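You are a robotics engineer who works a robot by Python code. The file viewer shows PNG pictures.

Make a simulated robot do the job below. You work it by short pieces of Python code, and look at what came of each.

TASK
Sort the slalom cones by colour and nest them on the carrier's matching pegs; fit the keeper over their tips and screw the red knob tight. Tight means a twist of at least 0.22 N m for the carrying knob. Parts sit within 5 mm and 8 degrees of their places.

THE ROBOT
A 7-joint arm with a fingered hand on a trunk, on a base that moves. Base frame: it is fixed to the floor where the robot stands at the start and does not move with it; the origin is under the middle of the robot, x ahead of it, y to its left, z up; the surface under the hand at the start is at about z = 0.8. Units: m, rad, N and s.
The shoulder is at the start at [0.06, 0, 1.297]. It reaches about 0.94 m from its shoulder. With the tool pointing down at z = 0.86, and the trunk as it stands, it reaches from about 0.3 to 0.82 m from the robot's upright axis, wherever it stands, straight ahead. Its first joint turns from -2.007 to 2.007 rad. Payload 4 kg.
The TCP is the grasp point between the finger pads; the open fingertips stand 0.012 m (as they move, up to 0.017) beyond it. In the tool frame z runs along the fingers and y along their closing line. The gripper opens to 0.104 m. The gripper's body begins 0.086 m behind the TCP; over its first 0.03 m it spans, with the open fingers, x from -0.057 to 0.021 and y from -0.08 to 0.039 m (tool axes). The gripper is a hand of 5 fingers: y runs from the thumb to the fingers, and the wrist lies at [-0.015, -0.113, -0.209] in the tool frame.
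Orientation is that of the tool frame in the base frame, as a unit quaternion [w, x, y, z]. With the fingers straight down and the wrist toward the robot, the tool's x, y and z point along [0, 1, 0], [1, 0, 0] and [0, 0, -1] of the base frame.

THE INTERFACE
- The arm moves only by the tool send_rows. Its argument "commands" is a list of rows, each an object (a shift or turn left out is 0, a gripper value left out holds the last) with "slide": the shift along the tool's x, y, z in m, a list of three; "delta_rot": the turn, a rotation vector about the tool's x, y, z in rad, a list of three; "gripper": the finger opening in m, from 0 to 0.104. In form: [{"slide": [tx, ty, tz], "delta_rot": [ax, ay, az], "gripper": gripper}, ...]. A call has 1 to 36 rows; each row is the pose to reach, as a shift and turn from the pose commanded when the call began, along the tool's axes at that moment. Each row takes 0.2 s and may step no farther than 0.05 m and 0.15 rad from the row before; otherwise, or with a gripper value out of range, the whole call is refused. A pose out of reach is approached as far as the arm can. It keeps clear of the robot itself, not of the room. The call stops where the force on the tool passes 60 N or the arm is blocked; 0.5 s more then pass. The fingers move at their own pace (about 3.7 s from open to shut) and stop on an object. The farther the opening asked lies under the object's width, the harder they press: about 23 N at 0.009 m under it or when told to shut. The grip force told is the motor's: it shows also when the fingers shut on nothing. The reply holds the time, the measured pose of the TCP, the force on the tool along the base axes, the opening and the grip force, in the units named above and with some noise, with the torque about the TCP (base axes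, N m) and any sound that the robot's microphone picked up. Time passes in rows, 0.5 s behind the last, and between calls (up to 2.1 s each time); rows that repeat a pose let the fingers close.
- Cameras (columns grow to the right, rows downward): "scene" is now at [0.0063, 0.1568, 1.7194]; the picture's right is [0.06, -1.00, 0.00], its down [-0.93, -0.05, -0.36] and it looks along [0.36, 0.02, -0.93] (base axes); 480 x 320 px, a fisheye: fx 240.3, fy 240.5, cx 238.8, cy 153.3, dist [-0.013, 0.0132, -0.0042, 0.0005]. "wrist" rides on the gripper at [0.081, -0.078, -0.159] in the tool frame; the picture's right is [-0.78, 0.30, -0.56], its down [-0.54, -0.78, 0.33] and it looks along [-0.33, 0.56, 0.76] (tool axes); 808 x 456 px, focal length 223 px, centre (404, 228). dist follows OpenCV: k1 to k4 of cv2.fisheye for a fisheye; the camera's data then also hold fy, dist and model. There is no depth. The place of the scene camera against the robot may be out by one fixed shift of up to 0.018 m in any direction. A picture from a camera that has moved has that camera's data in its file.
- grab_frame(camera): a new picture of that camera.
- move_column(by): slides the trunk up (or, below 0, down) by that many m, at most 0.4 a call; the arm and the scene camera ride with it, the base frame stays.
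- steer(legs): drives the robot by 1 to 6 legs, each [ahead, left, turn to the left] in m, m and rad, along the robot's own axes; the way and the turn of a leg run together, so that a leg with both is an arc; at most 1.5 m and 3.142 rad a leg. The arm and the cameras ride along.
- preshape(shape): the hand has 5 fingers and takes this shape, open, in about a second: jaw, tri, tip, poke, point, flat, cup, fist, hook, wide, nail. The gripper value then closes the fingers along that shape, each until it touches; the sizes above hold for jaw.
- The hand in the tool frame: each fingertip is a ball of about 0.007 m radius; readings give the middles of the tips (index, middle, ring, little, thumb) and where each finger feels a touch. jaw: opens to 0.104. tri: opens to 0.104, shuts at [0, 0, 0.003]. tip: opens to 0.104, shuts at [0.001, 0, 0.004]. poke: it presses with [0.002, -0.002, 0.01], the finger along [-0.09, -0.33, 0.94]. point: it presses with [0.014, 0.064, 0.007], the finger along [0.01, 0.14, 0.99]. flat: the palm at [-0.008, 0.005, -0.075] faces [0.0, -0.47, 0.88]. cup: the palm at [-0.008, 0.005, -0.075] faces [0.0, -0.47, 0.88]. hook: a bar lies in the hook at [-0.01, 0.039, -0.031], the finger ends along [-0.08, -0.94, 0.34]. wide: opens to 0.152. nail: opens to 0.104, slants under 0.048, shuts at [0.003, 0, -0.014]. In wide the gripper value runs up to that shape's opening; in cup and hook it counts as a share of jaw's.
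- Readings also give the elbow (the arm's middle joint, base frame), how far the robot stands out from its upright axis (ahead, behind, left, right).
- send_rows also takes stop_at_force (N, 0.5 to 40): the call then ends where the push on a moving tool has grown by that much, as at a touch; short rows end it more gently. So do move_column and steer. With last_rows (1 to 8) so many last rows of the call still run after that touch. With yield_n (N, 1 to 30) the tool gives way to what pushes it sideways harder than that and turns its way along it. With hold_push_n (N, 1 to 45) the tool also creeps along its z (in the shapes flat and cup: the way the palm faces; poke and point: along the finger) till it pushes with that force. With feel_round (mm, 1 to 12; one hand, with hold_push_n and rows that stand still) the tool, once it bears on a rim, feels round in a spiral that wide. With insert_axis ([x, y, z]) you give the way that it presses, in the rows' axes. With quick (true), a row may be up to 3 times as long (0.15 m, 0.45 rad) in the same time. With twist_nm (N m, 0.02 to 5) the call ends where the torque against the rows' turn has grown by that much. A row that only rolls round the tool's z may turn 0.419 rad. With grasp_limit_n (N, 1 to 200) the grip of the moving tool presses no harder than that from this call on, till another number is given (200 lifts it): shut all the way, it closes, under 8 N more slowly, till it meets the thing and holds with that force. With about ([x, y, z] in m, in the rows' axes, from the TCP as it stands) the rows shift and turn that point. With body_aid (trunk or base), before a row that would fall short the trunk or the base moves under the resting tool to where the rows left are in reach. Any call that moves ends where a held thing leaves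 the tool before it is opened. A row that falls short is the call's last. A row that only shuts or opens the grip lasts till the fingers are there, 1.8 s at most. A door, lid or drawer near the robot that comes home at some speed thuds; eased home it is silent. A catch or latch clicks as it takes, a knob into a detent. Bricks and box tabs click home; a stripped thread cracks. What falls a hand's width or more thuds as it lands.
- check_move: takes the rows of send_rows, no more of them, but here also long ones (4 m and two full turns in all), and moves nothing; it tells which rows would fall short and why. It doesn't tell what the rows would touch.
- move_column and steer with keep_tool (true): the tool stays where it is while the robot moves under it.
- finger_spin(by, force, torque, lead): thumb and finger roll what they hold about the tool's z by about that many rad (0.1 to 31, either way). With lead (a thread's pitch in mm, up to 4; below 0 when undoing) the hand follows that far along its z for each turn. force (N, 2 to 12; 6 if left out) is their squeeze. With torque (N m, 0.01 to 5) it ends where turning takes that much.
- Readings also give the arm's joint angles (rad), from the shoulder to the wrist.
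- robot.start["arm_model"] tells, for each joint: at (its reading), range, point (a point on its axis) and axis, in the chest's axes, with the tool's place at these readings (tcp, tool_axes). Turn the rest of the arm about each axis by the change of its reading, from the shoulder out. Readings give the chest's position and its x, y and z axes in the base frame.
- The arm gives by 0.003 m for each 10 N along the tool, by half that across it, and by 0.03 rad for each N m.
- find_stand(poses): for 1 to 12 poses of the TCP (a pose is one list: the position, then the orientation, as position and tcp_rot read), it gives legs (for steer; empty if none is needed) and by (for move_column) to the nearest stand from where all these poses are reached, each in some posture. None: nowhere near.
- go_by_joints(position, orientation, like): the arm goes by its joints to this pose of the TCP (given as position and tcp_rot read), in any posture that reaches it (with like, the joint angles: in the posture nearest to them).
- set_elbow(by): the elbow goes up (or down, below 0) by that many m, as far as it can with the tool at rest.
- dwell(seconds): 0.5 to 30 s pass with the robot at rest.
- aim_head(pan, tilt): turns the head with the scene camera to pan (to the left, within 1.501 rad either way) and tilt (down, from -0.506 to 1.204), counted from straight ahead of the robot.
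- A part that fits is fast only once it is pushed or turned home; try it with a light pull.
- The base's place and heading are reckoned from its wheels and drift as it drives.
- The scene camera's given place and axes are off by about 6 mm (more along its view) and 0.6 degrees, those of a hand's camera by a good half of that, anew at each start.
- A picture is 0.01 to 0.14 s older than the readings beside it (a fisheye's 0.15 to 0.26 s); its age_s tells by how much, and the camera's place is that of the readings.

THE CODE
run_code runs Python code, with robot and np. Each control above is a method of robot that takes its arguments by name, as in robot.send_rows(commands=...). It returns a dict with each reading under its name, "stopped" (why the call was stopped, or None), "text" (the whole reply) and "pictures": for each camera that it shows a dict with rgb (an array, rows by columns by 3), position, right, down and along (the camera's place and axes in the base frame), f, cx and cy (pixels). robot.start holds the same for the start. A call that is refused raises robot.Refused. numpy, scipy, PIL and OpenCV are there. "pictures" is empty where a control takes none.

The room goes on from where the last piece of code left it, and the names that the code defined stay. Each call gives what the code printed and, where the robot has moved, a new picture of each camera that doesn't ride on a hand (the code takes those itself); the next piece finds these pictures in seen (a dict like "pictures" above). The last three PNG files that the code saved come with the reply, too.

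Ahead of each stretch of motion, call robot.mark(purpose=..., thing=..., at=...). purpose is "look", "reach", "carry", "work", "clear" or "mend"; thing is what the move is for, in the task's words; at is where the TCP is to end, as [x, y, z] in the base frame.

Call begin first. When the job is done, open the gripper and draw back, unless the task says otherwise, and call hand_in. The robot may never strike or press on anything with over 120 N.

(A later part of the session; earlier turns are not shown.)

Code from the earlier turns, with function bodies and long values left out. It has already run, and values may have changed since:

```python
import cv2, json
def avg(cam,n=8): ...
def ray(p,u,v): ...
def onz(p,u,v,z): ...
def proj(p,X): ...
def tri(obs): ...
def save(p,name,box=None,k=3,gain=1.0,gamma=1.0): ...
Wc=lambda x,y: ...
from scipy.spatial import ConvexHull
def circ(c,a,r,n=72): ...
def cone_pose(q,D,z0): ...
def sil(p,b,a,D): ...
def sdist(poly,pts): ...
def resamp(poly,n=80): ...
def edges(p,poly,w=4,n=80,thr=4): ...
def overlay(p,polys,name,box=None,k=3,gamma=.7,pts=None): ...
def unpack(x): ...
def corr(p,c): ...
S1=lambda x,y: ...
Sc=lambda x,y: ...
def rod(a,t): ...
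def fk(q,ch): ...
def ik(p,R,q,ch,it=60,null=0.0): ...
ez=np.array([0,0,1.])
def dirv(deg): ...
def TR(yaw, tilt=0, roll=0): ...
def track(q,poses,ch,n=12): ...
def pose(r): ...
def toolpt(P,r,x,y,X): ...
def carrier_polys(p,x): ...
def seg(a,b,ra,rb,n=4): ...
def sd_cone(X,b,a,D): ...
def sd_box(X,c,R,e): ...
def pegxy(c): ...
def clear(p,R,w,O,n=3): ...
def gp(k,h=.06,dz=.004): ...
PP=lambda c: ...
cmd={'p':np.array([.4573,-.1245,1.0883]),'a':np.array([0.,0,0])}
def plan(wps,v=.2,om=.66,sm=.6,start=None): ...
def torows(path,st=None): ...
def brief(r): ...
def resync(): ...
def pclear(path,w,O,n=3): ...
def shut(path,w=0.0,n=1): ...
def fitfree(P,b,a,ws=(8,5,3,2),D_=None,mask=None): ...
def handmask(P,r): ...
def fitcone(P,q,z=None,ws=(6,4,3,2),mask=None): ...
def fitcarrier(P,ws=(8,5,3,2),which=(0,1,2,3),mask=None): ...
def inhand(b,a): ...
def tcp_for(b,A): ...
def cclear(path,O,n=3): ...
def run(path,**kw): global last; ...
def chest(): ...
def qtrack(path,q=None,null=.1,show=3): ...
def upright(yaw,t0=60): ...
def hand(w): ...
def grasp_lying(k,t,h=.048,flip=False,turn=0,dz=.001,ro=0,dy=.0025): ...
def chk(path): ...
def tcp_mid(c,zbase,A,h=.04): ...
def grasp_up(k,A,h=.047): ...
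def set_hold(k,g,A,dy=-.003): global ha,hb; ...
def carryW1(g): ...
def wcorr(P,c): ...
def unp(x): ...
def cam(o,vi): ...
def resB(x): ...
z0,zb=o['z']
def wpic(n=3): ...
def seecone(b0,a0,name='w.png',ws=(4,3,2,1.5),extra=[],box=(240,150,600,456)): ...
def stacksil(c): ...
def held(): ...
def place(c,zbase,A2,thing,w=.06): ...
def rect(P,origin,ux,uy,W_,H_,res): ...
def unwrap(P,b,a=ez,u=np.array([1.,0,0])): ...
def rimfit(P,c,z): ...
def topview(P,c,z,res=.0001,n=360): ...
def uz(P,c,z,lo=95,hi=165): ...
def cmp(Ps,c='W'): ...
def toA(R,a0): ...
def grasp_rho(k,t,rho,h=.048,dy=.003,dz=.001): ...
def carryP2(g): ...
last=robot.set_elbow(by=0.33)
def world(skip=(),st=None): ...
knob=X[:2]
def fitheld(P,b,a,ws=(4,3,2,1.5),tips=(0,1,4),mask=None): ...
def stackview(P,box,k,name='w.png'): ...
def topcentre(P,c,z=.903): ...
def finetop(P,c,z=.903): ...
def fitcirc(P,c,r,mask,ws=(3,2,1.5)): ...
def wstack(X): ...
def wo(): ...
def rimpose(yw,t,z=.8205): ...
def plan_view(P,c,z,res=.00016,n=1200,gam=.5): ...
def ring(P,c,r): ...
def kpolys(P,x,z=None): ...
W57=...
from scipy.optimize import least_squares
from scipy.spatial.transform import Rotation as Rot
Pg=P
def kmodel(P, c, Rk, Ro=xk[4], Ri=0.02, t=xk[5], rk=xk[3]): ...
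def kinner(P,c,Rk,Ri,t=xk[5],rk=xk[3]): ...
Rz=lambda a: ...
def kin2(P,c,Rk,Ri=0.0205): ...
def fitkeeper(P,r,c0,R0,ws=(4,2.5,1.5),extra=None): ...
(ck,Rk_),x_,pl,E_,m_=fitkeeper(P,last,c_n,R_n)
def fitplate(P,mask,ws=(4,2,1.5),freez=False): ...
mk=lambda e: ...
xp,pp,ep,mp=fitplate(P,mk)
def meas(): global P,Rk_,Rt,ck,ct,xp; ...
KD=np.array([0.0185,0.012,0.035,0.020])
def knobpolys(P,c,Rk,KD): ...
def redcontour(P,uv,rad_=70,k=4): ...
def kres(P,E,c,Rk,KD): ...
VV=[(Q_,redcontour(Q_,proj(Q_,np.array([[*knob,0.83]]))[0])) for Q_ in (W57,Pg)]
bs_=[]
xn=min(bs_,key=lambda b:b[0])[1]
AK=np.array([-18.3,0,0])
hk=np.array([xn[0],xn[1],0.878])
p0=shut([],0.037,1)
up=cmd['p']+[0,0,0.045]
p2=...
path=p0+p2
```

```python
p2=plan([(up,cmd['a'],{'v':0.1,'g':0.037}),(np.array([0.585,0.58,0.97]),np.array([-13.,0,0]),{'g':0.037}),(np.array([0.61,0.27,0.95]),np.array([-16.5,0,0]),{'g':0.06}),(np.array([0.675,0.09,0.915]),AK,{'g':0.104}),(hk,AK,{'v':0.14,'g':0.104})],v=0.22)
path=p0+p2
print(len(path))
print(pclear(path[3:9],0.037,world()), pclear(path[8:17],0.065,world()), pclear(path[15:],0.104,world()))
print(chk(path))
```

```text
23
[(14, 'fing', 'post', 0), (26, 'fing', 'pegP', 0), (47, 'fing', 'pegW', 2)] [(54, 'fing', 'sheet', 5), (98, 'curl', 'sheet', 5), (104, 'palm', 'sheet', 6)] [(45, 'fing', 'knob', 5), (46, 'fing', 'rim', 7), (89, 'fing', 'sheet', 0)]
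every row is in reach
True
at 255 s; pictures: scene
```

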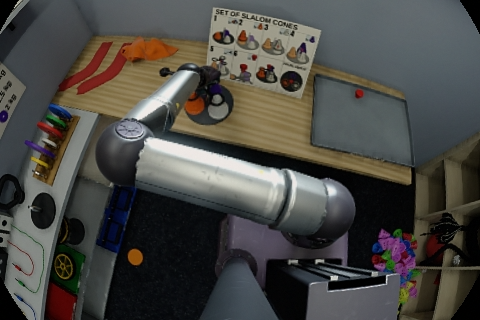

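```python
print(path[:5])
robot.mark(purpose='clear', thing='keeper', at=[float(v) for v in up])
run(path[:1])
print(last['width'])
assert last['width']>0.032
robot.mark(purpose='reach', thing='red knob', at=[float(xn[0]),float(xn[1]),0.835])
run(path[1:])
last=robot.preshape(shape='tip'); brief(last)
print(last['text'])
P=wpic(4); W59=P
overlay(P,knobpolys(P,np.array([*xn[:2],z0]),Rz(xn[2]),xn[3:]),'o.png',(290,170,500,380),4,0.6)
```

```text
[(array([0.586 , 0.6833, 0.9054]), array([-11.929 ,  -0.1611,  -0.0168]), 0.037), (array([0.586 , 0.6833, 0.9089]), array([-11.929 ,  -0.1611,  -0.0168]), 0.037), (array([0.586 , 0.6833, 0.9187]), array([-11.929 ,  -0.1611,  -0.0168]), 0.037), (array([0.586 , 0.6791, 0.9336]), array([-11.9725,  -0.1546,  -0.0162]), 0.037), (array([0.5858, 0.6617, 0.9486]), array([-12.1531,  -0.1274,  -0.0133]), 0.037)]
t 256.6 stop None p [0.5859 0.6833 0.9052] err mm [-0.1  0.  -0.2] deg [-0.  0.  0.] F [-0.6, -0.7, 0.4] w 0.0391 ff 0.1 
 q [-1.426, 1.257, -0.998, 1.667, 0.997, 0.37, 0.372] chest [0.0723, 0.3766, 1.1976]
  | mean force: [0.43, 0.02, 0.4]
  | joints allow a turn about the tool's z of: [2.443, -4.189]
0.0391
t 262.1 stop None p [0.7023 0.0317 0.8765] err mm [ 0.7 -1.1 -1.5] deg [ 0.3 -0.1  0.1] F [0.3, -0.7, -0.5] w 0.0996 ff 0.0 
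 q [0.798, 1.169, 0.302, 1.243, -0.093, 0.145, -0.347] chest [0.0728, 0.3734, 1.1973]
  | joints allow a turn about the tool's z of: [1.92, -1.222]
t 263.0 stop None p [0.7024 0.0317 0.8767] err mm [0.1 0.  0.2] deg [ 0.2 -0.1  0.1] F [-1.2, 0.3, -0.4] w 0.097 ff 0.1 
 q [0.798, 1.169, 0.302, 1.243, -0.093, 0.145, -0.346] chest [0.0728, 0.3734, 1.1973]
time_s: 263.0
position: [0.7024, 0.0317, 0.8767]
tcp_rot: [-0.001, 0.81, 0.586, 0.002]
force: [-1.2, 0.3, -0.4]
wrist_torque: [-0.02, -0.03, -0.01]
width: 0.097
finger_force: 0.1
shape: tip
fingertips: [[0.0007, 0.0567, 0.0023], [-0.0093, -0.0037, -0.0431], [-0.0256, -0.007, -0.0556], [-0.0363, -0.0095, -0.0622], [-0.001, -0.0595, 0.0022]]
joint angles: [0.798, 1.169, 0.302, 1.243, -0.093, 0.145, -0.346]
elbow: [0.3573, 0.1466, 1.3363]
trunk travel left (down, up): [-0.778, 0.212]
robot x, y, heading: [0.0736, 0.3731, 0.005]
stands out: [0.694, 0.276, 0.276, 0.413]
chest position: [0.0728, 0.3734, 1.1973]
chest axes: [[1.0, 0.0061, -0.0017], [-0.0061, 1.0, 0.0008], [0.0017, -0.0008, 1.0]]
head pan, tilt: [0.058, 1.201]
at 263 s; pictures: scene, o.png
```

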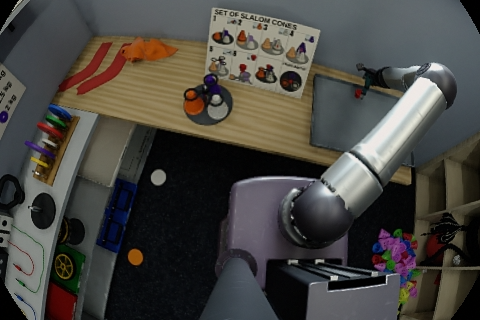

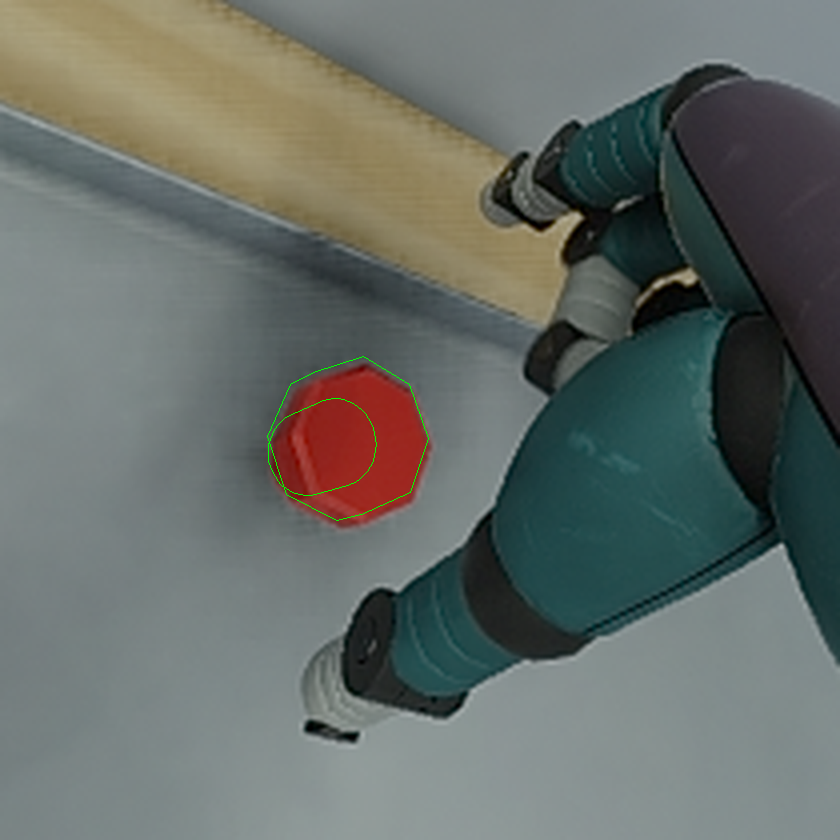

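```python
def kedges(P,c,Rk,KD,w_,hm=None,thr=6):
    a_,b_=knobpolys(P,c,Rk,KD)
    e1=edges(P,a_,w_,96,thr); e2=edges(P,b_,w_,60,thr)
    if len(e1): e1=e1[sdist(b_,e1)>0.7]
    if len(e2): e2=e2[sdist(a_,e2)>1.0]
    e=np.vstack([q for q in (e1,e2) if len(q)])
    return e if hm is None else e[hm(e)]
v=np.r_[0.700,0.032,xn[2:],0,0,0,0]
Vs=(W59,W57,Pg)
def cc(v,i): return np.array([v[0],v[1],z0])+(0 if i==0 else np.r_[v[5+2*i:7+2*i],0])
for w_ in (3,2,1.5):
    EE=[kedges(Q_,cc(v,i),Rz(v[2]),v[3:7],w_) for i,Q_ in enumerate(Vs)]
    s_=least_squares(lambda v: np.concatenate([kres(Q_,E_,cc(v,i),Rz(v[2]),v[3:7]) for i,(Q_,E_) in enumerate(zip(Vs,EE))]+[v[7:]*300]),v,x_scale=[1e-3,1e-3,.05]+[1e-3]*8,loss='soft_l1',f_scale=.3); v=s_.x
print(v,np.degrees(v[2]),np.median(np.abs(s_.fun)))
vk=v.copy(); KD=v[3:7].copy()
overlay(W59,knobpolys(W59,cc(v,0),Rz(v[2]),KD),'o.png',(340,245,415,320),10,0.6,EE[0])
overlay(W57,knobpolys(W57,cc(v,1),Rz(v[2]),KD),'o2.png',(275,25,355,105),10,0.6,EE[1])
```

```text
[ 0.6999  0.0315  0.4753  0.0198  0.0119  0.0338  0.0194  0.0005 -0.0002
  0.0025  0.0011] 27.230472275309893 0.06663541131344242
at 263 s; pictures: o.png, o2.png
```

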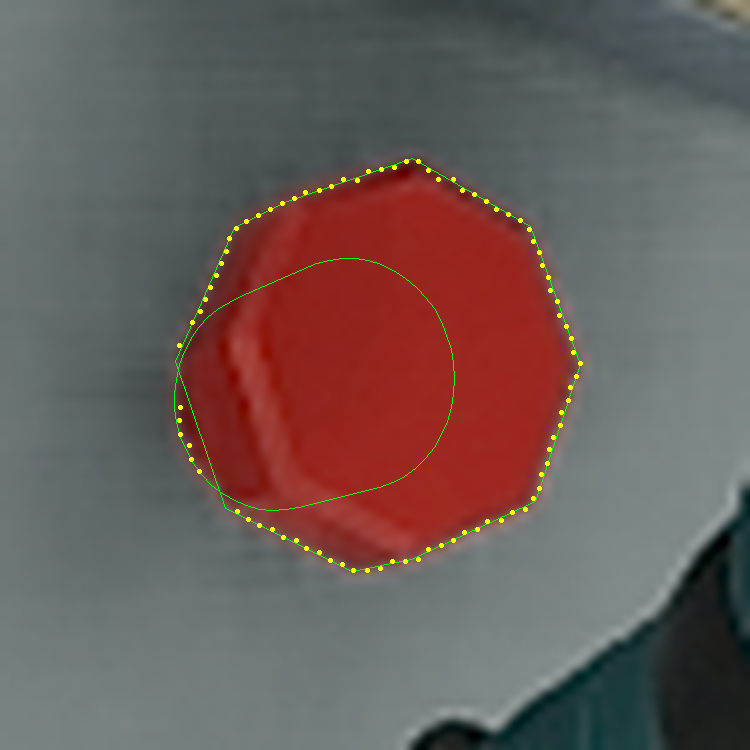

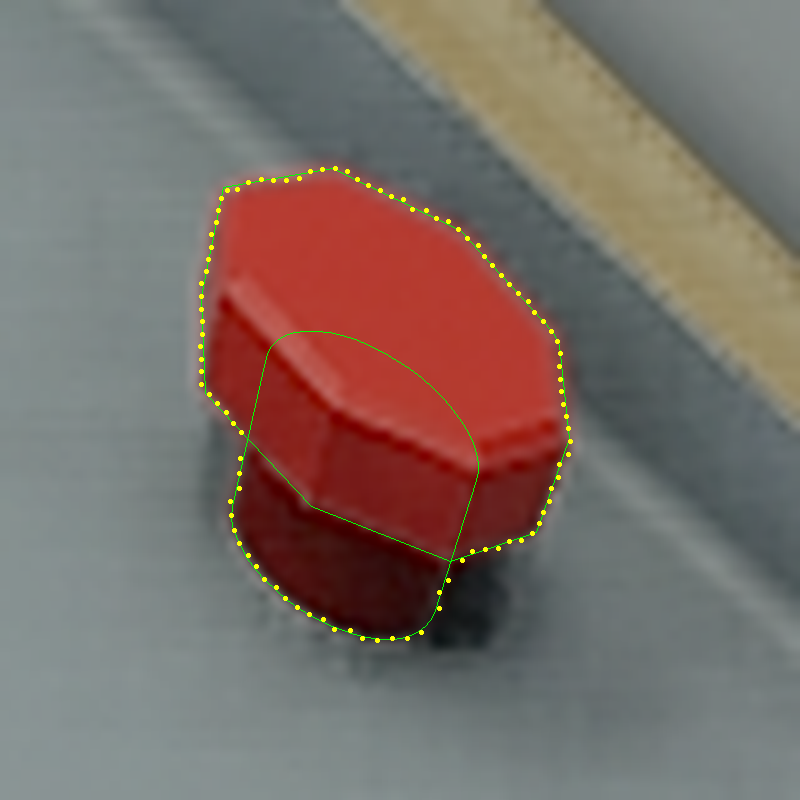

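```python
AK=np.array([np.degrees(vk[2])-45,0,0]); R=TR(*AK)
gk=np.array([vk[0],vk[1],0.8345])+0.0008*R[:,1]
print(cmd)
resync(); print(cmd)
robot.mark(purpose='reach', thing='red knob', at=[float(v) for v in gk])
path=plan([(gk,AK,{'v':0.035,'g':0.046})])
run(path)
print(last['fingertips'])
def fitknob(P,c0,R0,ws=(3,2,1.5),mode='xy',hm=None):
    x=np.zeros(6)
    idx={'xy':[0,1,5],'all':[0,1,2,3,4,5],'xyz':[0,1,2,5]}[mode]
    def mod(x): return c0+x[:3],Rot.from_rotvec(x[3:]).as_matrix()@R0
    def ex(u):
        x_=np.zeros(6); x_[idx]=u; return x_
    st_=np.array([5e-5]*3+[1e-3]*3)[idx]
    for w_ in ws:
        E=kedges(P,*mod(x),KD,w_,hm)
        f=lambda u: kres(P,E,*mod(ex(u)),KD)
        s_=least_squares(f,x[idx],loss='cauchy',f_scale=.3,x_scale=st_,jac=lambda u: np.stack([(f(u+d)-f(u-d))/(2*np.abs(d).sum()) for d in np.diag(st_)],1)); x=ex(s_.x)
    return mod(x),E,np.median(np.abs(s_.fun))
P=wpic(4); W60=P
(cn,Rn_),E_,m_=fitknob(P,np.array([vk[0],vk[1],z0]),Rz(vk[2]))
pn,Rn=pose(last); print(cn,np.degrees(np.arctan2(Rn_[1,0],Rn_[0,0])),m_,'in tool',Rn.T@(cn+[0,0,0.0262]-pn))
tips=np.array(last['fingertips'])[[0,4]]@Rn.T+pn
overlay(P,knobpolys(P,cn,Rn_,KD)+[proj(P,circ(t_,(t_-P['position'])/np.linalg.norm(t_-P['position']),0.007)) for t_ in tips],'o.png',(345,215,465,335),8,0.6,E_)
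```

```text
{'p': array([0.7023, 0.0317, 0.8765]), 'a': array([-18.3,   0. ,   0. ])}
{'p': array([0.7024, 0.0317, 0.8767]), 'a': array([-18.2317,   0.2529,  -0.0415])}
t 265.4 stop None p [0.7012 0.0339 0.8343] err mm [ 0.5  2.6 -0.2] deg [-0.  0. -0.] F [-0.4, 0.1, -0.2] w 0.0456 ff 0.1 
 q [0.796, 1.265, 0.304, 1.203, -0.11, 0.096, -0.368] chest [0.0728, 0.3734, 1.1973]
  | joints allow a turn about the tool's z of: [1.92, -1.222]
[[-0.0006, 0.0304, 0.0034], [-0.0088, -0.0033, -0.0474], [-0.0248, -0.0069, -0.0545], [-0.0366, -0.0084, -0.0608], [-0.0002, -0.0309, 0.0033]]
[0.7014 0.0304 0.8044] 25.84604077432229 0.2330132066842383 in tool [-0.0033  0.0013  0.0037]
at 265 s; pictures: scene, o.png
```

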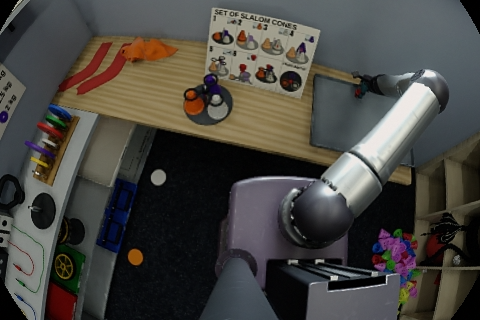

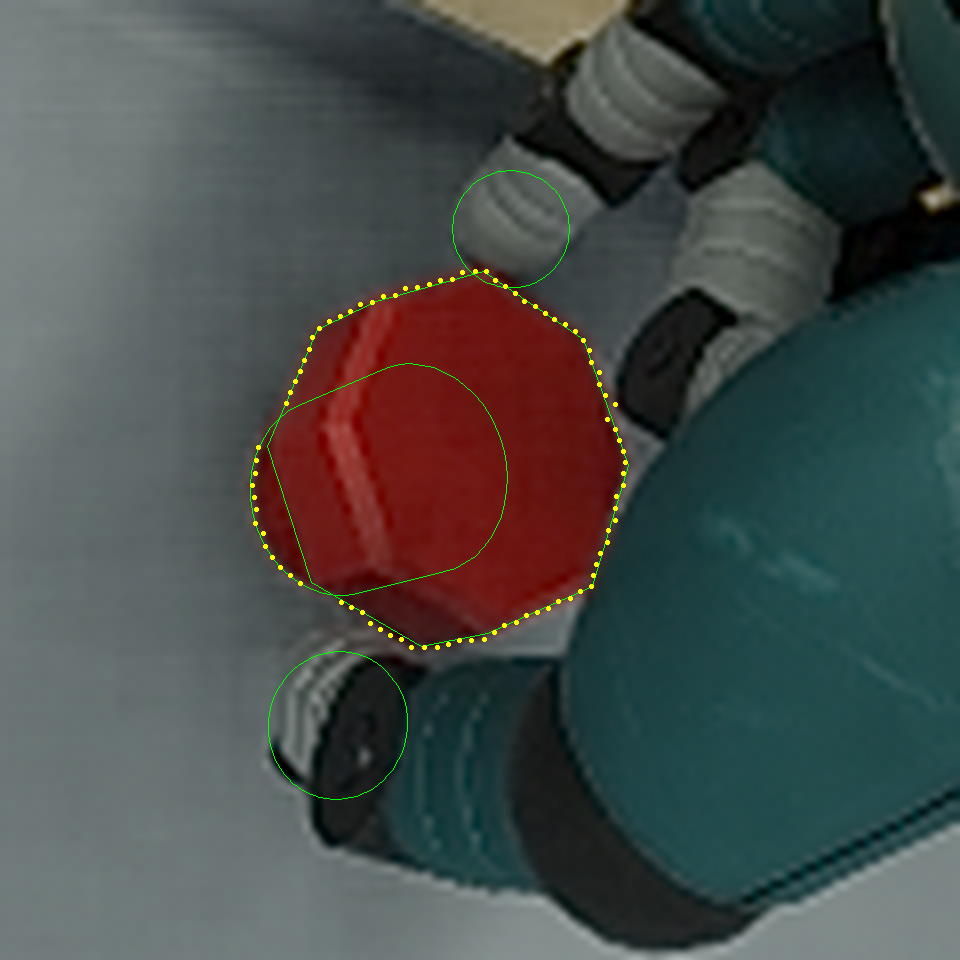

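```python
t1=cmd['p']-0.0026*R[:,0]+0.0005*R[:,1]
path=plan([(t1,AK,{'v':0.01,'g':0.042})],sm=0.2)
path=shut(path,0.0,1)
print(len(path))
run(path,grasp_limit_n=7)
print(last['fingertips'])
def measknob(c0,R0,mode='all',box=(345,215,465,335),k=8,extra=[]):
    global P,cn,Rn_,pn,Rn,cnt,Rnt
    P=wpic(4)
    (cn,Rn_),E_,m_=fitknob(P,c0,R0,mode=mode,hm=tipmask(P,last))
    pn,Rn=pose(last); cnt=Rn.T@(cn-pn); Rnt=Rn.T@Rn_
    print('knob',cn,'axis',Rn_[:,2],'yaw',np.degrees(np.arctan2(Rn_[1,0],Rn_[0,0])),m_,'head in tool',Rn.T@(cn+0.0262*Rn_[:,2]-pn))
    tips=np.array(last['fingertips'])[[0,4]]@Rn.T+pn
    overlay(P,knobpolys(P,cn,Rn_,KD)+[proj(P,circ(t_,(t_-P['position'])/np.linalg.norm(t_-P['position']),0.007)) for t_ in tips]+[proj(P,q) for q in extra],'o.png',box,k,0.6,E_)
def tipmask(P,r):
    pn,Rn=pose(r); tips=np.array(r['fingertips'])[[0,4]]@Rn.T+pn; uv=proj(P,tips)
    return lambda E:(np.linalg.norm(E-uv[1],axis=1)>11)
measknob(cn,Rn_)
```

```text
4
t 267.3 stop None p [0.7013 0.0298 0.8335] err mm [ 0.4 -1.5 -0.8] deg [ 0.2 -0.  -0. ] F [-0.4, -0.2, 0.7] w 0.0336 ff 7.1 
 q [0.801, 1.269, 0.309, 1.194, -0.112, 0.101, -0.372] chest [0.0728, 0.3734, 1.1973]
  | touch: [[-0.0006, 0.0178, 0.0035], -, -, -, [-0.0004, -0.0196, 0.0034]]
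  | joints allow a turn about the tool's z of: [1.92, -1.222]
[[0.0005, 0.0233, 0.0047], [-0.0085, -0.0034, -0.0523], [-0.0254, -0.0071, -0.0607], [-0.0361, -0.007, -0.0663], [0.0002, -0.0257, 0.003]]
knob [0.7014 0.0292 0.8035] axis [-0.0078  0.0169  0.9998] yaw 25.16443636339505 0.14606952220075664 head in tool [-0.0001 -0.      0.0038]
at 267 s; pictures: scene, o.png
```

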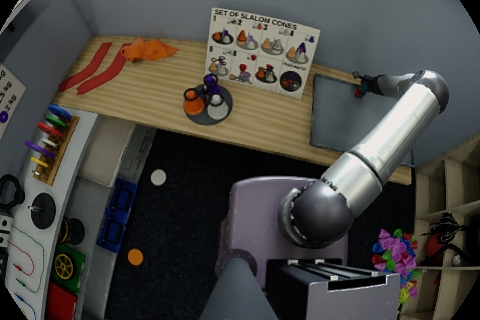

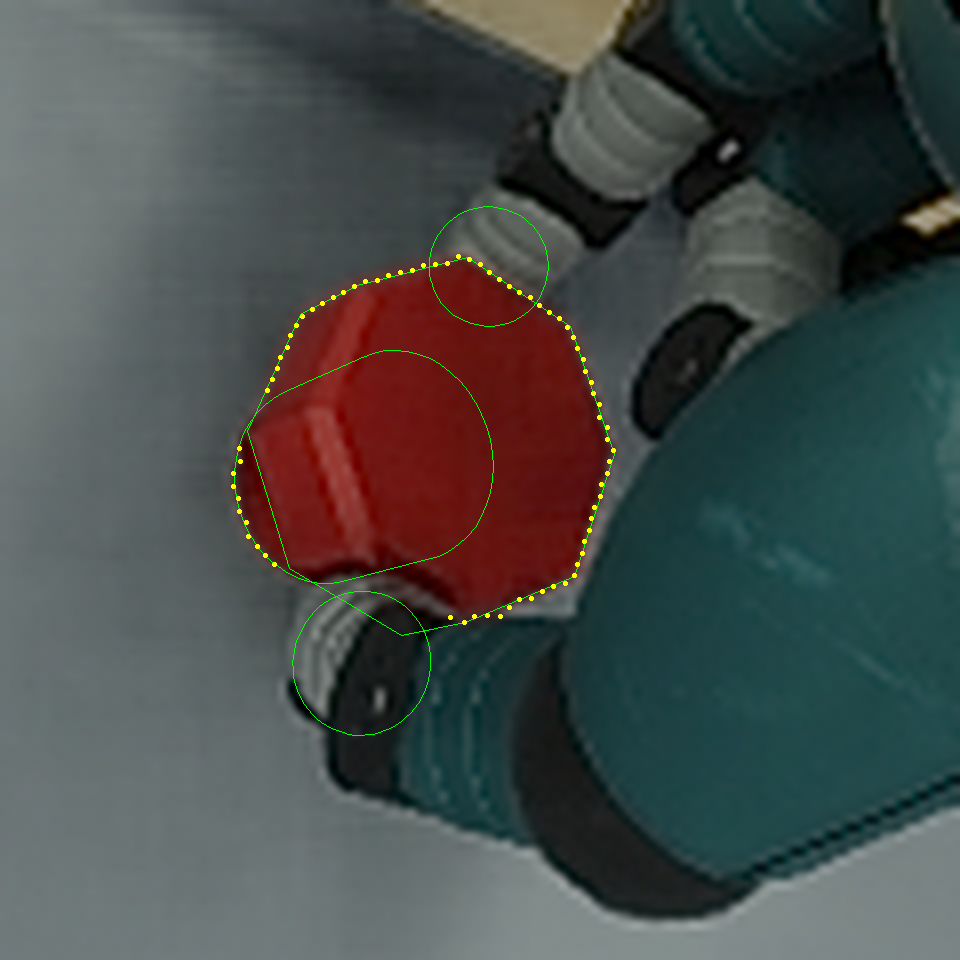

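```python
A5=np.array([-12.,0,0])
hs=np.array([0.5850,0.6836,0.962])
path=plan([(cmd['p']+[0,0,0.035],AK,{'v':0.1}),(np.array([0.675,0.09,0.92]),AK,{}),(np.array([0.615,0.27,0.965]),np.array([-16.,0,0]),{}),(np.array([0.587,0.58,0.985]),A5,{}),(np.array([0.585,0.675,0.975]),A5,{'v':0.14}),(hs,A5,{'v':0.04})],v=0.2)
print(len(path), pclear(path,0.036,world()))
assert chk(path)
robot.mark(purpose='carry', thing='red knob', at=[0.5858,0.6835,0.95])
run(path)
pn,Rn=pose(last)
Tt=np.array([0.5858,0.6835,0.9221])
measknob(pn+Rn@cnt,Rn@Rnt,extra=[circ(Tt,ez,0.004),circ(Tt-[0,0,0.0134],ez,0.014)])
W61=P
save(P,'w.png',(260,170,490,400),4,1,0.6)
```

```text
25 [(-2, 'fing', 'knob', 0), (21, 'fing', 'rim', 0), (36, 'fing', 'post', 24)]
every row is in reach
t 273.5 stop None p [0.5838 0.6842 0.9615] err mm [-1.2  0.6 -0.5] deg [-0.3  0.2 -0.1] F [0.1, -1.0, -0.2] w 0.0336 ff 6.9 
 q [-1.463, 1.143, -1.066, 1.693, 0.85, 0.445, 0.438] chest [0.0723, 0.3774, 1.1973]
  | touch: [[-0.0007, 0.0176, 0.004], -, -, -, [0.0005, -0.019, 0.0033]]
  | joints allow a turn about the tool's z of: [2.443, -4.189]
knob [0.5836 0.6826 0.9329] axis [-0.0059  0.0255  0.9997] yaw 30.734069916203467 0.2159482129177308 head in tool [-0.001  -0.0001  0.0024]
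at 274 s; pictures: scene, o.png, w.png
```

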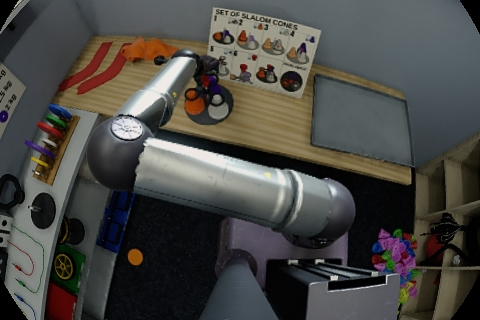

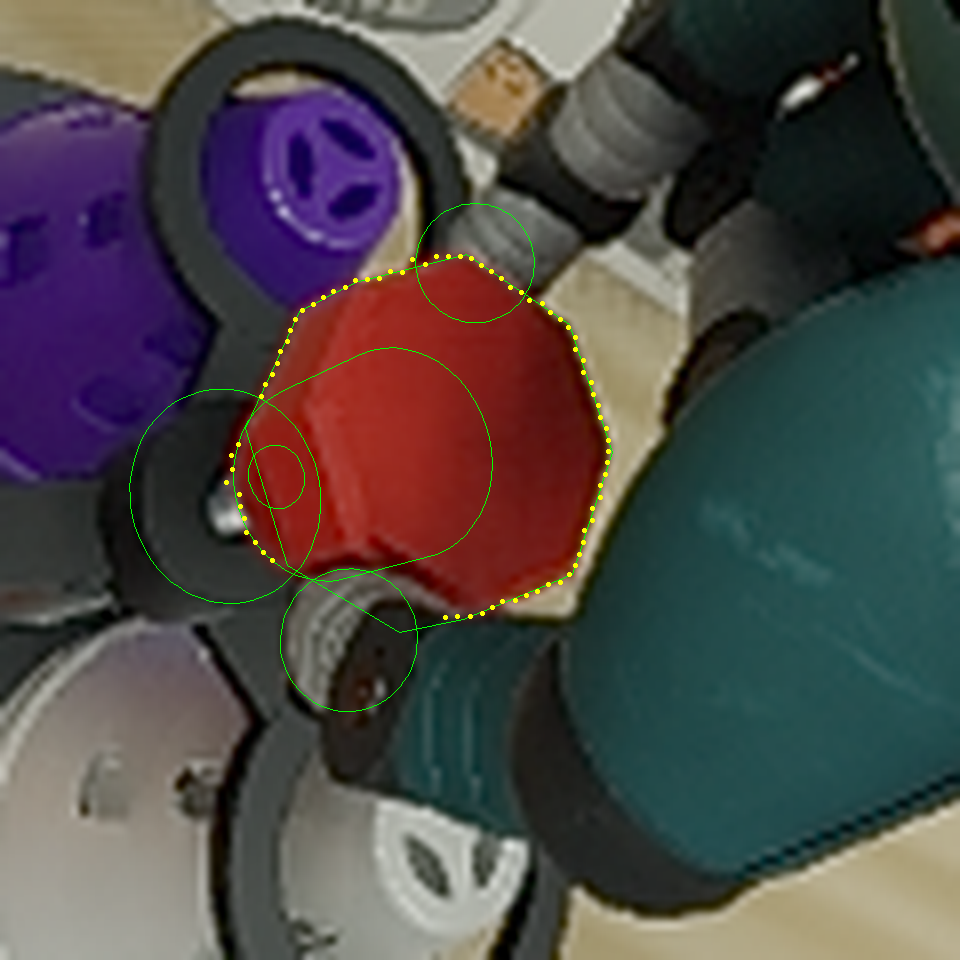

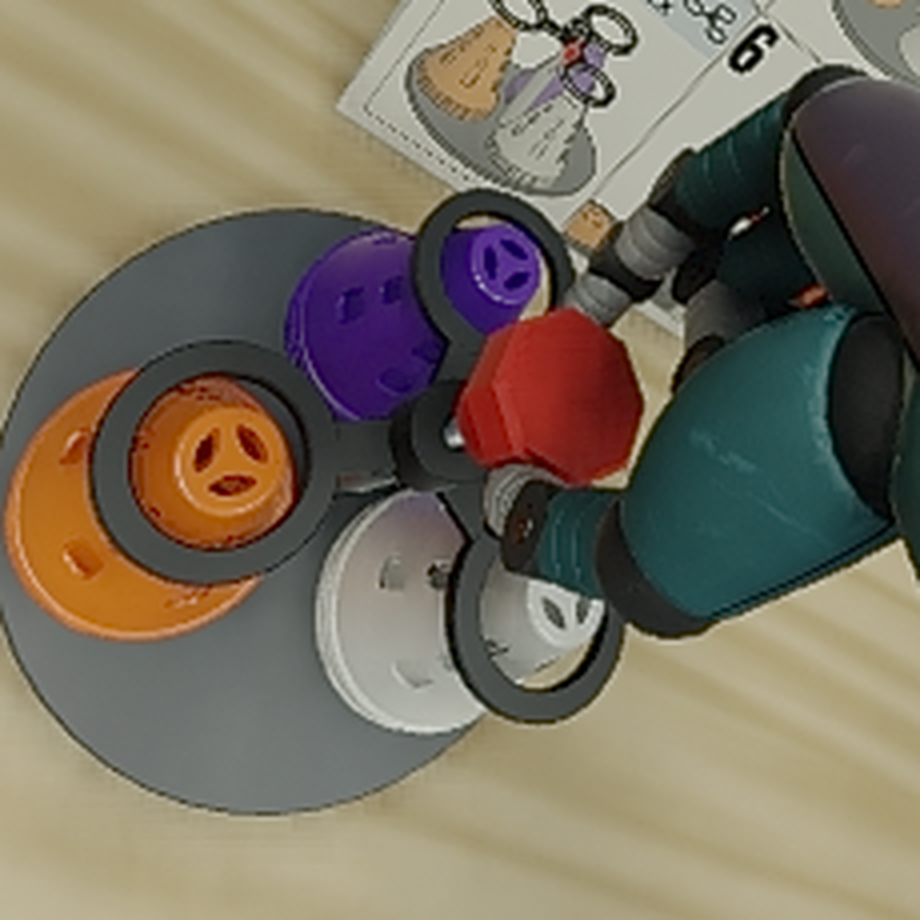

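```python
def notknob(P):
    a_,b_=knobpolys(P,cn,Rn_,KD)
    return lambda E: np.minimum(sdist(a_,E),sdist(b_,E))>2.5
def meask():
    global ck,Rk_,xp
    (ck,Rk_),x_,pl,E_,m_=fitkeeper(P,last,np.array([0.5855,0.6835,0.8888]),Rz(np.radians(-10)),extra=notknob(P))
    print('keeper',ck,Rk_[:,2],np.degrees(np.arctan2(Rk_[1,0],Rk_[0,0])),m_)
    xp,pp,ep,mp=fitplate(P,mk); print('plate',xp)
    print('keeper-knob mm',(ck-cn)*1e3)
    overlay(P,pl+[pp]+knobpolys(P,cn,Rn_,KD)+[proj(P,circ(ck+0.02*Rk_[:,2],Rk_[:,2],0.014))],'w.png',(235,160,485,400),4,0.6,np.vstack([E_,ep]))
meask()
```

```text
keeper [0.5854 0.6816 0.8889] [ 0.0073 -0.0112  0.9999] -10.826424048579765 0.23816693672547065
plate [0.5853 0.6814 0.81  ]
keeper-knob mm [  1.7207  -0.925  -43.9805]
at 274 s; pictures: w.png
```

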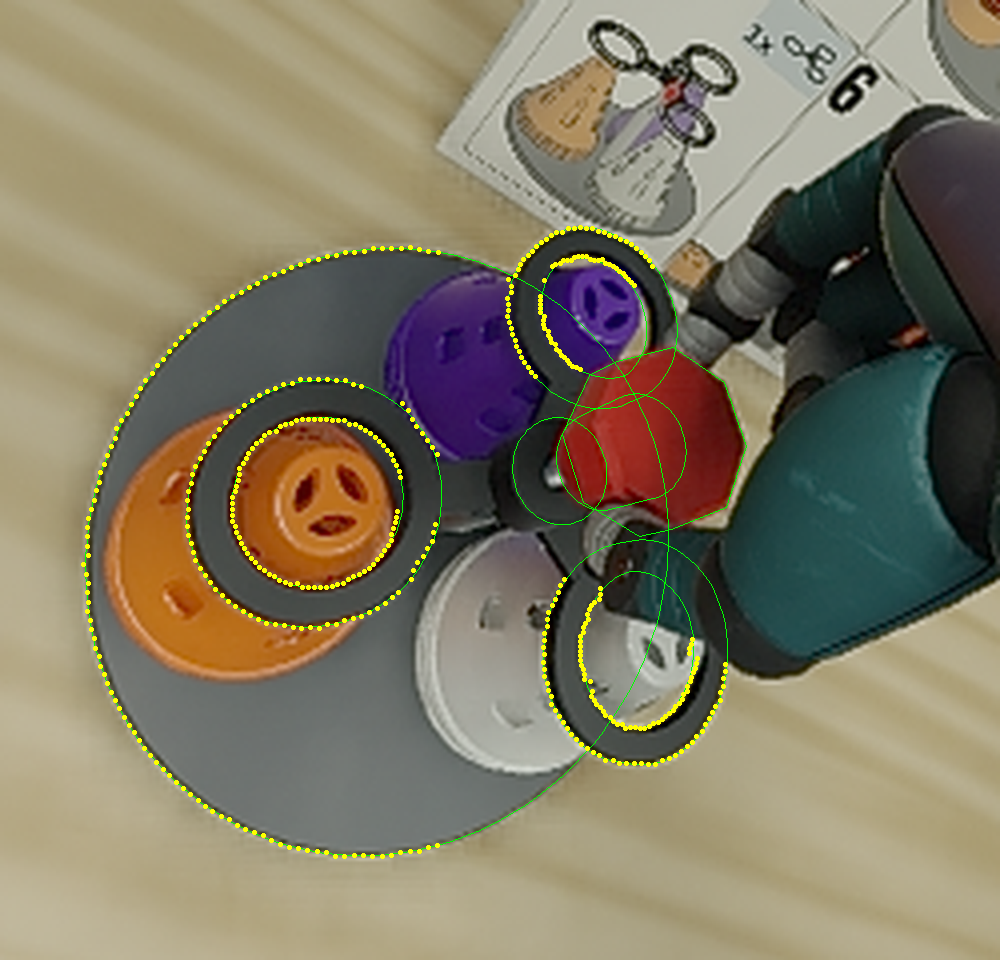

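```python
t1=cmd['p']+np.array([0.0015,-0.0011,-0.006])
t2=np.array([t1[0],t1[1],0.940])
path=plan([(t1,A5,{'v':0.015}),(t2,A5,{'v':0.010})],sm=0.3)
run(path,stop_at_force=3)
print(last['text'])
pn,Rn=pose(last)
measknob(pn+Rn@cnt,Rn@Rnt); meask(); W62=P
```

```text
t 276.1 stop None p [0.5857 0.6821 0.9404] err mm [ 0.4 -1.   0.4] deg [-0.3  0.2 -0.1] F [-0.5, 1.1, -0.1] w 0.0336 ff 7.2 
 q [-1.436, 1.173, -1.025, 1.684, 0.867, 0.407, 0.438] chest [0.0724, 0.3776, 1.1973]
  | touch: [[-0.0009, 0.0181, 0.0045], -, -, -, [-0.0009, -0.0187, 0.0027]]
  | joints allow a turn about the tool's z of: [2.443, -4.189]
time_s: 276.1
position: [0.5857, 0.6821, 0.9404]
tcp_rot: [0.001, 0.778, 0.629, -0.003]
force: [-0.5, 1.1, -0.1]
wrist_torque: [0.01, 0.02, 0.01]
width: 0.0336
finger_force: 7.2
shape: tip
fingertips: [[0.0005, 0.0233, 0.0047], [-0.0081, -0.0014, -0.0592], [-0.025, -0.0054, -0.0654], [-0.037, -0.0066, -0.0694], [-0.0015, -0.0244, 0.0033]]
touch: [[-0.0009, 0.0181, 0.0045], -, -, -, [-0.0009, -0.0187, 0.0027]]
joint angles: [-1.436, 1.173, -1.025, 1.684, 0.867, 0.407, 0.438]
elbow: [0.1694, 0.6949, 1.3321]
joints allow a turn about the tool's z of: [2.443, -4.189]
trunk travel left (down, up): [-0.778, 0.212]
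robot x, y, heading: [0.0736, 0.3731, 0.005]
stands out: [0.566, 0.276, 0.388, 0.276]
chest position: [0.0724, 0.3776, 1.1973]
chest axes: [[1.0, 0.0061, -0.001], [-0.0061, 1.0, -0.0024], [0.001, 0.0024, 1.0]]
head pan, tilt: [0.058, 1.201]
knob [0.5854 0.6823 0.9127] axis [-0.0113  0.0309  0.9995] yaw 32.418759110682956 0.1009659913744565 head in tool [ 0.0009 -0.0008  0.0015]
keeper [0.5852 0.6827 0.889 ] [ 0.0041 -0.0096  0.9999] -10.910067098806929 0.23461086110957613
plate [0.5852 0.6827 0.81  ]
keeper-knob mm [ -0.1869   0.4036 -23.7628]
at 276 s; pictures: scene, o.png, w.png
```

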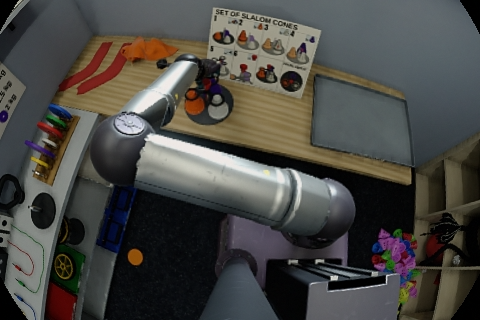

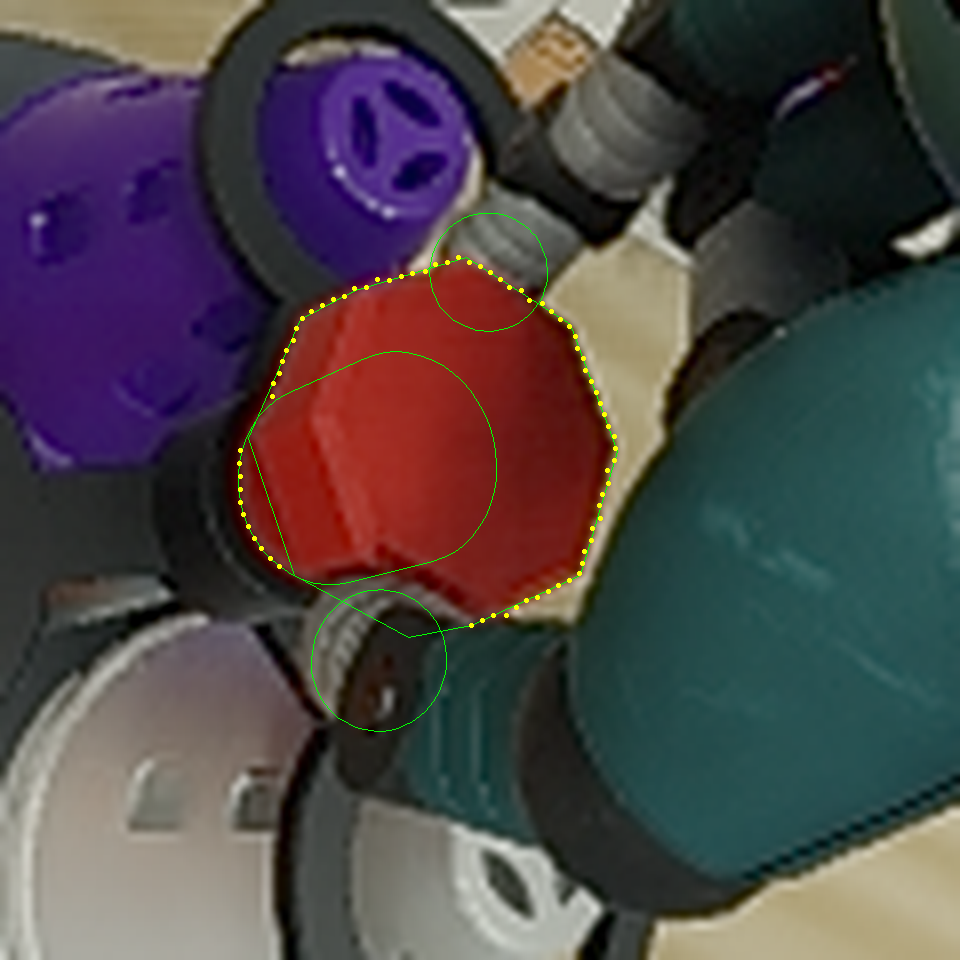

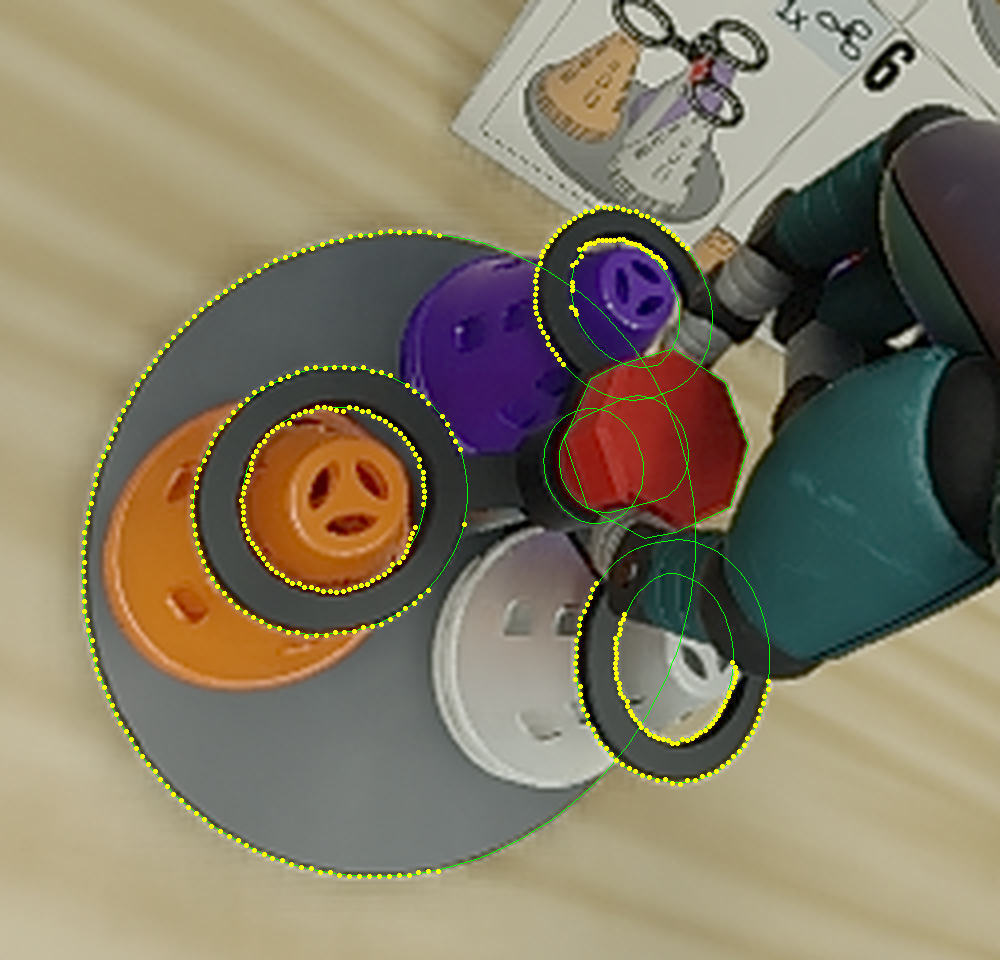

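```python
t2=cmd['p']+np.array([0,0.0002,-0.005])
path=plan([(t2,A5,{'v':0.005})],sm=0.2)
run(path,stop_at_force=2.5)
pn,Rn=pose(last)
measknob(pn+Rn@cnt,Rn@Rnt); meask(); W63=P
```

```text
t 277.3 stop stopped in row 4: the force on the tool changed by as much as was asked; the commanded pose now lies on the row's line, as far along as the tool got p [0.5855 0.6819 0.9403] err mm [0. 0. 0.] deg [-0.  0. -0.] F [0.9, 1.3, -0.2] w 0.0338 ff 6.8 
 q [-1.436, 1.173, -1.025, 1.684, 0.866, 0.405, 0.438] chest [0.0722, 0.3774, 1.1972]
  | touch: [[0.0001, 0.0176, 0.0041], -, -, -, [0.0004, -0.0185, 0.0025]]
  | joints allow a turn about the tool's z of: [2.443, -4.189]
  | stopped in row 4: the force on the tool changed by as much as was asked; the commanded pose now lies on the row's line, as far along as the tool got
knob [0.5852 0.6823 0.9128] axis [-0.0025  0.0353  0.9994] yaw 32.90624377782928 0.06360302902788195 head in tool [ 0.0012 -0.0007  0.0013]
keeper [0.5852 0.6827 0.8889] [ 0.0049 -0.0081  1.    ] -10.917152757960345 0.2348269873616951
plate [0.5851 0.6827 0.81  ]
keeper-knob mm [  0.0939   0.479  -23.9488]
at 277 s; pictures: scene, o.png, w.png
```

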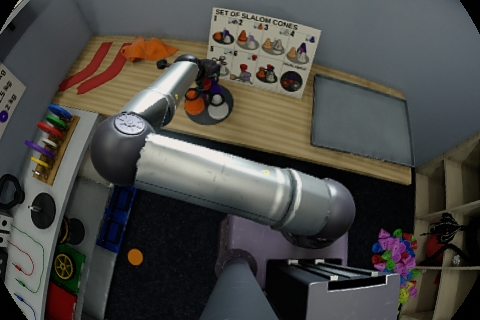

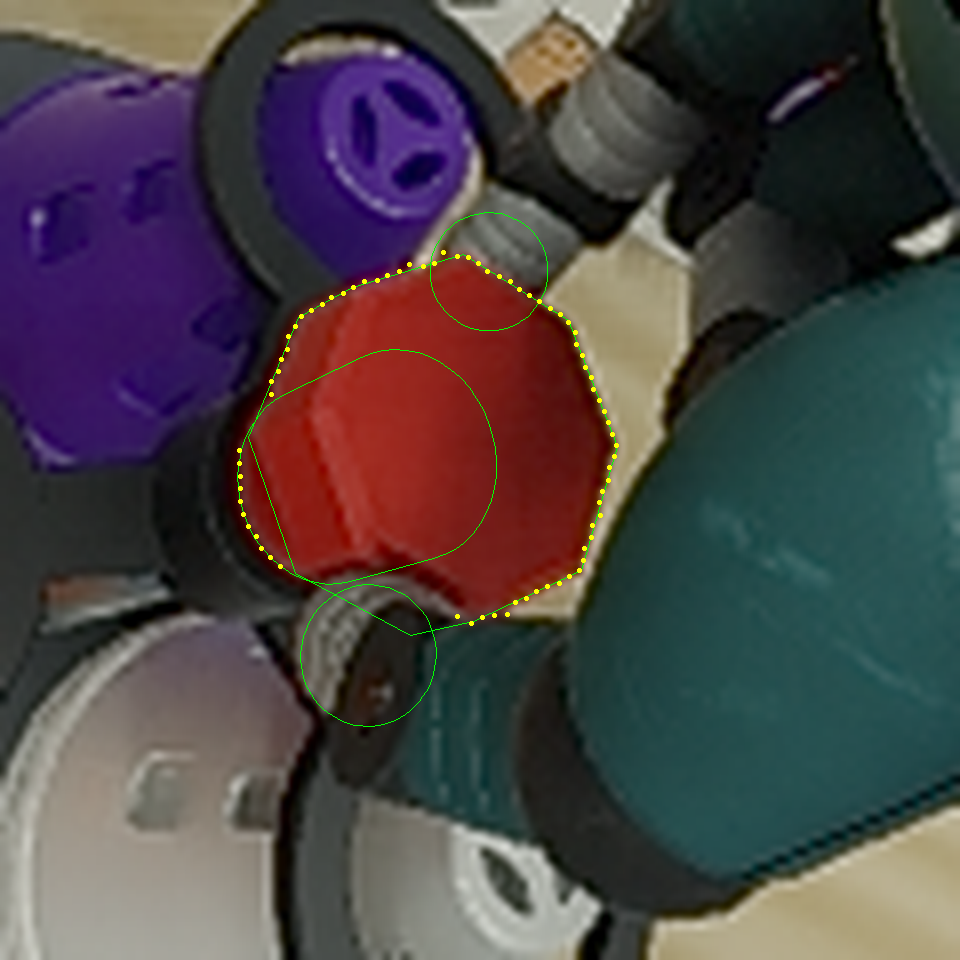

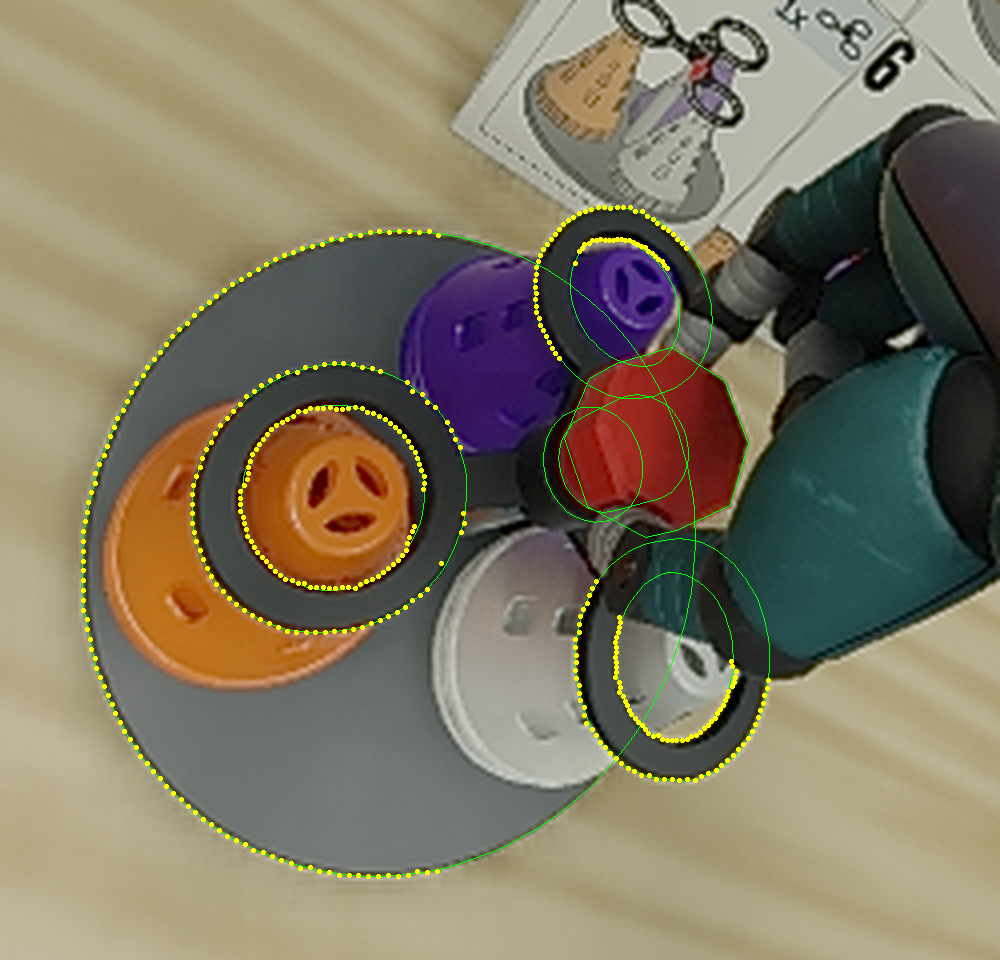

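```python
robot.mark(purpose='work', thing='red knob', at=[0.5855,0.682,0.937])
last=robot.finger_spin(by=6.3, force=6, torque=0.28, lead=1.25)
print(last['text'])
resync()
def measknob2():
    global P,cn,Rn_
    P=wpic(4); bs_=[]
    for th in np.radians([0,11,22,34]):
        try:
            (c_,R_),E_,m_=fitknob(P,cn,Rz(th),ws=(4,3,2,1.5),mode='xyz',hm=tipmask(P,last))
            r_=kres(P,E_,c_,R_,KD); bs_.append((-(np.abs(r_)<0.4).sum(),m_,c_,R_,E_))
        except Exception as e: print(e)
    bs_.sort(key=lambda b:b[:2]); n_,m_,cn,Rn_,E_=bs_[0]
    print('knob',cn,'yaw',np.degrees(np.arctan2(Rn_[1,0],Rn_[0,0]))%45,n_,m_)
    overlay(P,knobpolys(P,cn,Rn_,KD),'o.png',(345,215,465,335),8,0.6,E_)
    meask()
measknob2(); W64=P
```

```text
time_s: 299.8
position: [0.585, 0.6817, 0.9389]
tcp_rot: [0.001, 0.778, 0.629, -0.003]
force: [0.3, -0.3, -0.2]
wrist_torque: [0.03, 0.03, 0.0]
width: 0.0381
finger_force: 0.0
shape: tip
fingertips: [[0.0049, 0.0269, 0.0051], [-0.0095, -0.0023, -0.0515], [-0.0247, -0.0055, -0.0592], [-0.037, -0.0065, -0.0644], [-0.0063, -0.0275, 0.0035]]
joint angles: [-1.436, 1.175, -1.023, 1.684, 0.867, 0.405, 0.44]
elbow: [0.1738, 0.694, 1.3301]
trunk travel left (down, up): [-0.778, 0.212]
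robot x, y, heading: [0.0736, 0.3732, 0.005]
stands out: [0.568, 0.276, 0.388, 0.276]
chest position: [0.0723, 0.3775, 1.1973]
chest axes: [[1.0, 0.0062, -0.0009], [-0.0062, 1.0, -0.0023], [0.0009, 0.0023, 1.0]]
head pan, tilt: [0.058, 1.201]
fingers rolled: 6.353
strokes: 11
knob [0.5861 0.6822 0.9121] yaw 42.44164934843178 -78 0.21800938614262577
keeper [0.5861 0.6821 0.8898] [ 0.0064 -0.0063  1.    ] -10.953795863986706 0.23759168589339058
plate [0.586 0.682 0.81 ]
keeper-knob mm [ -0.0332  -0.0893 -22.2744]
at 300 s; pictures: scene, o.png, w.png
```

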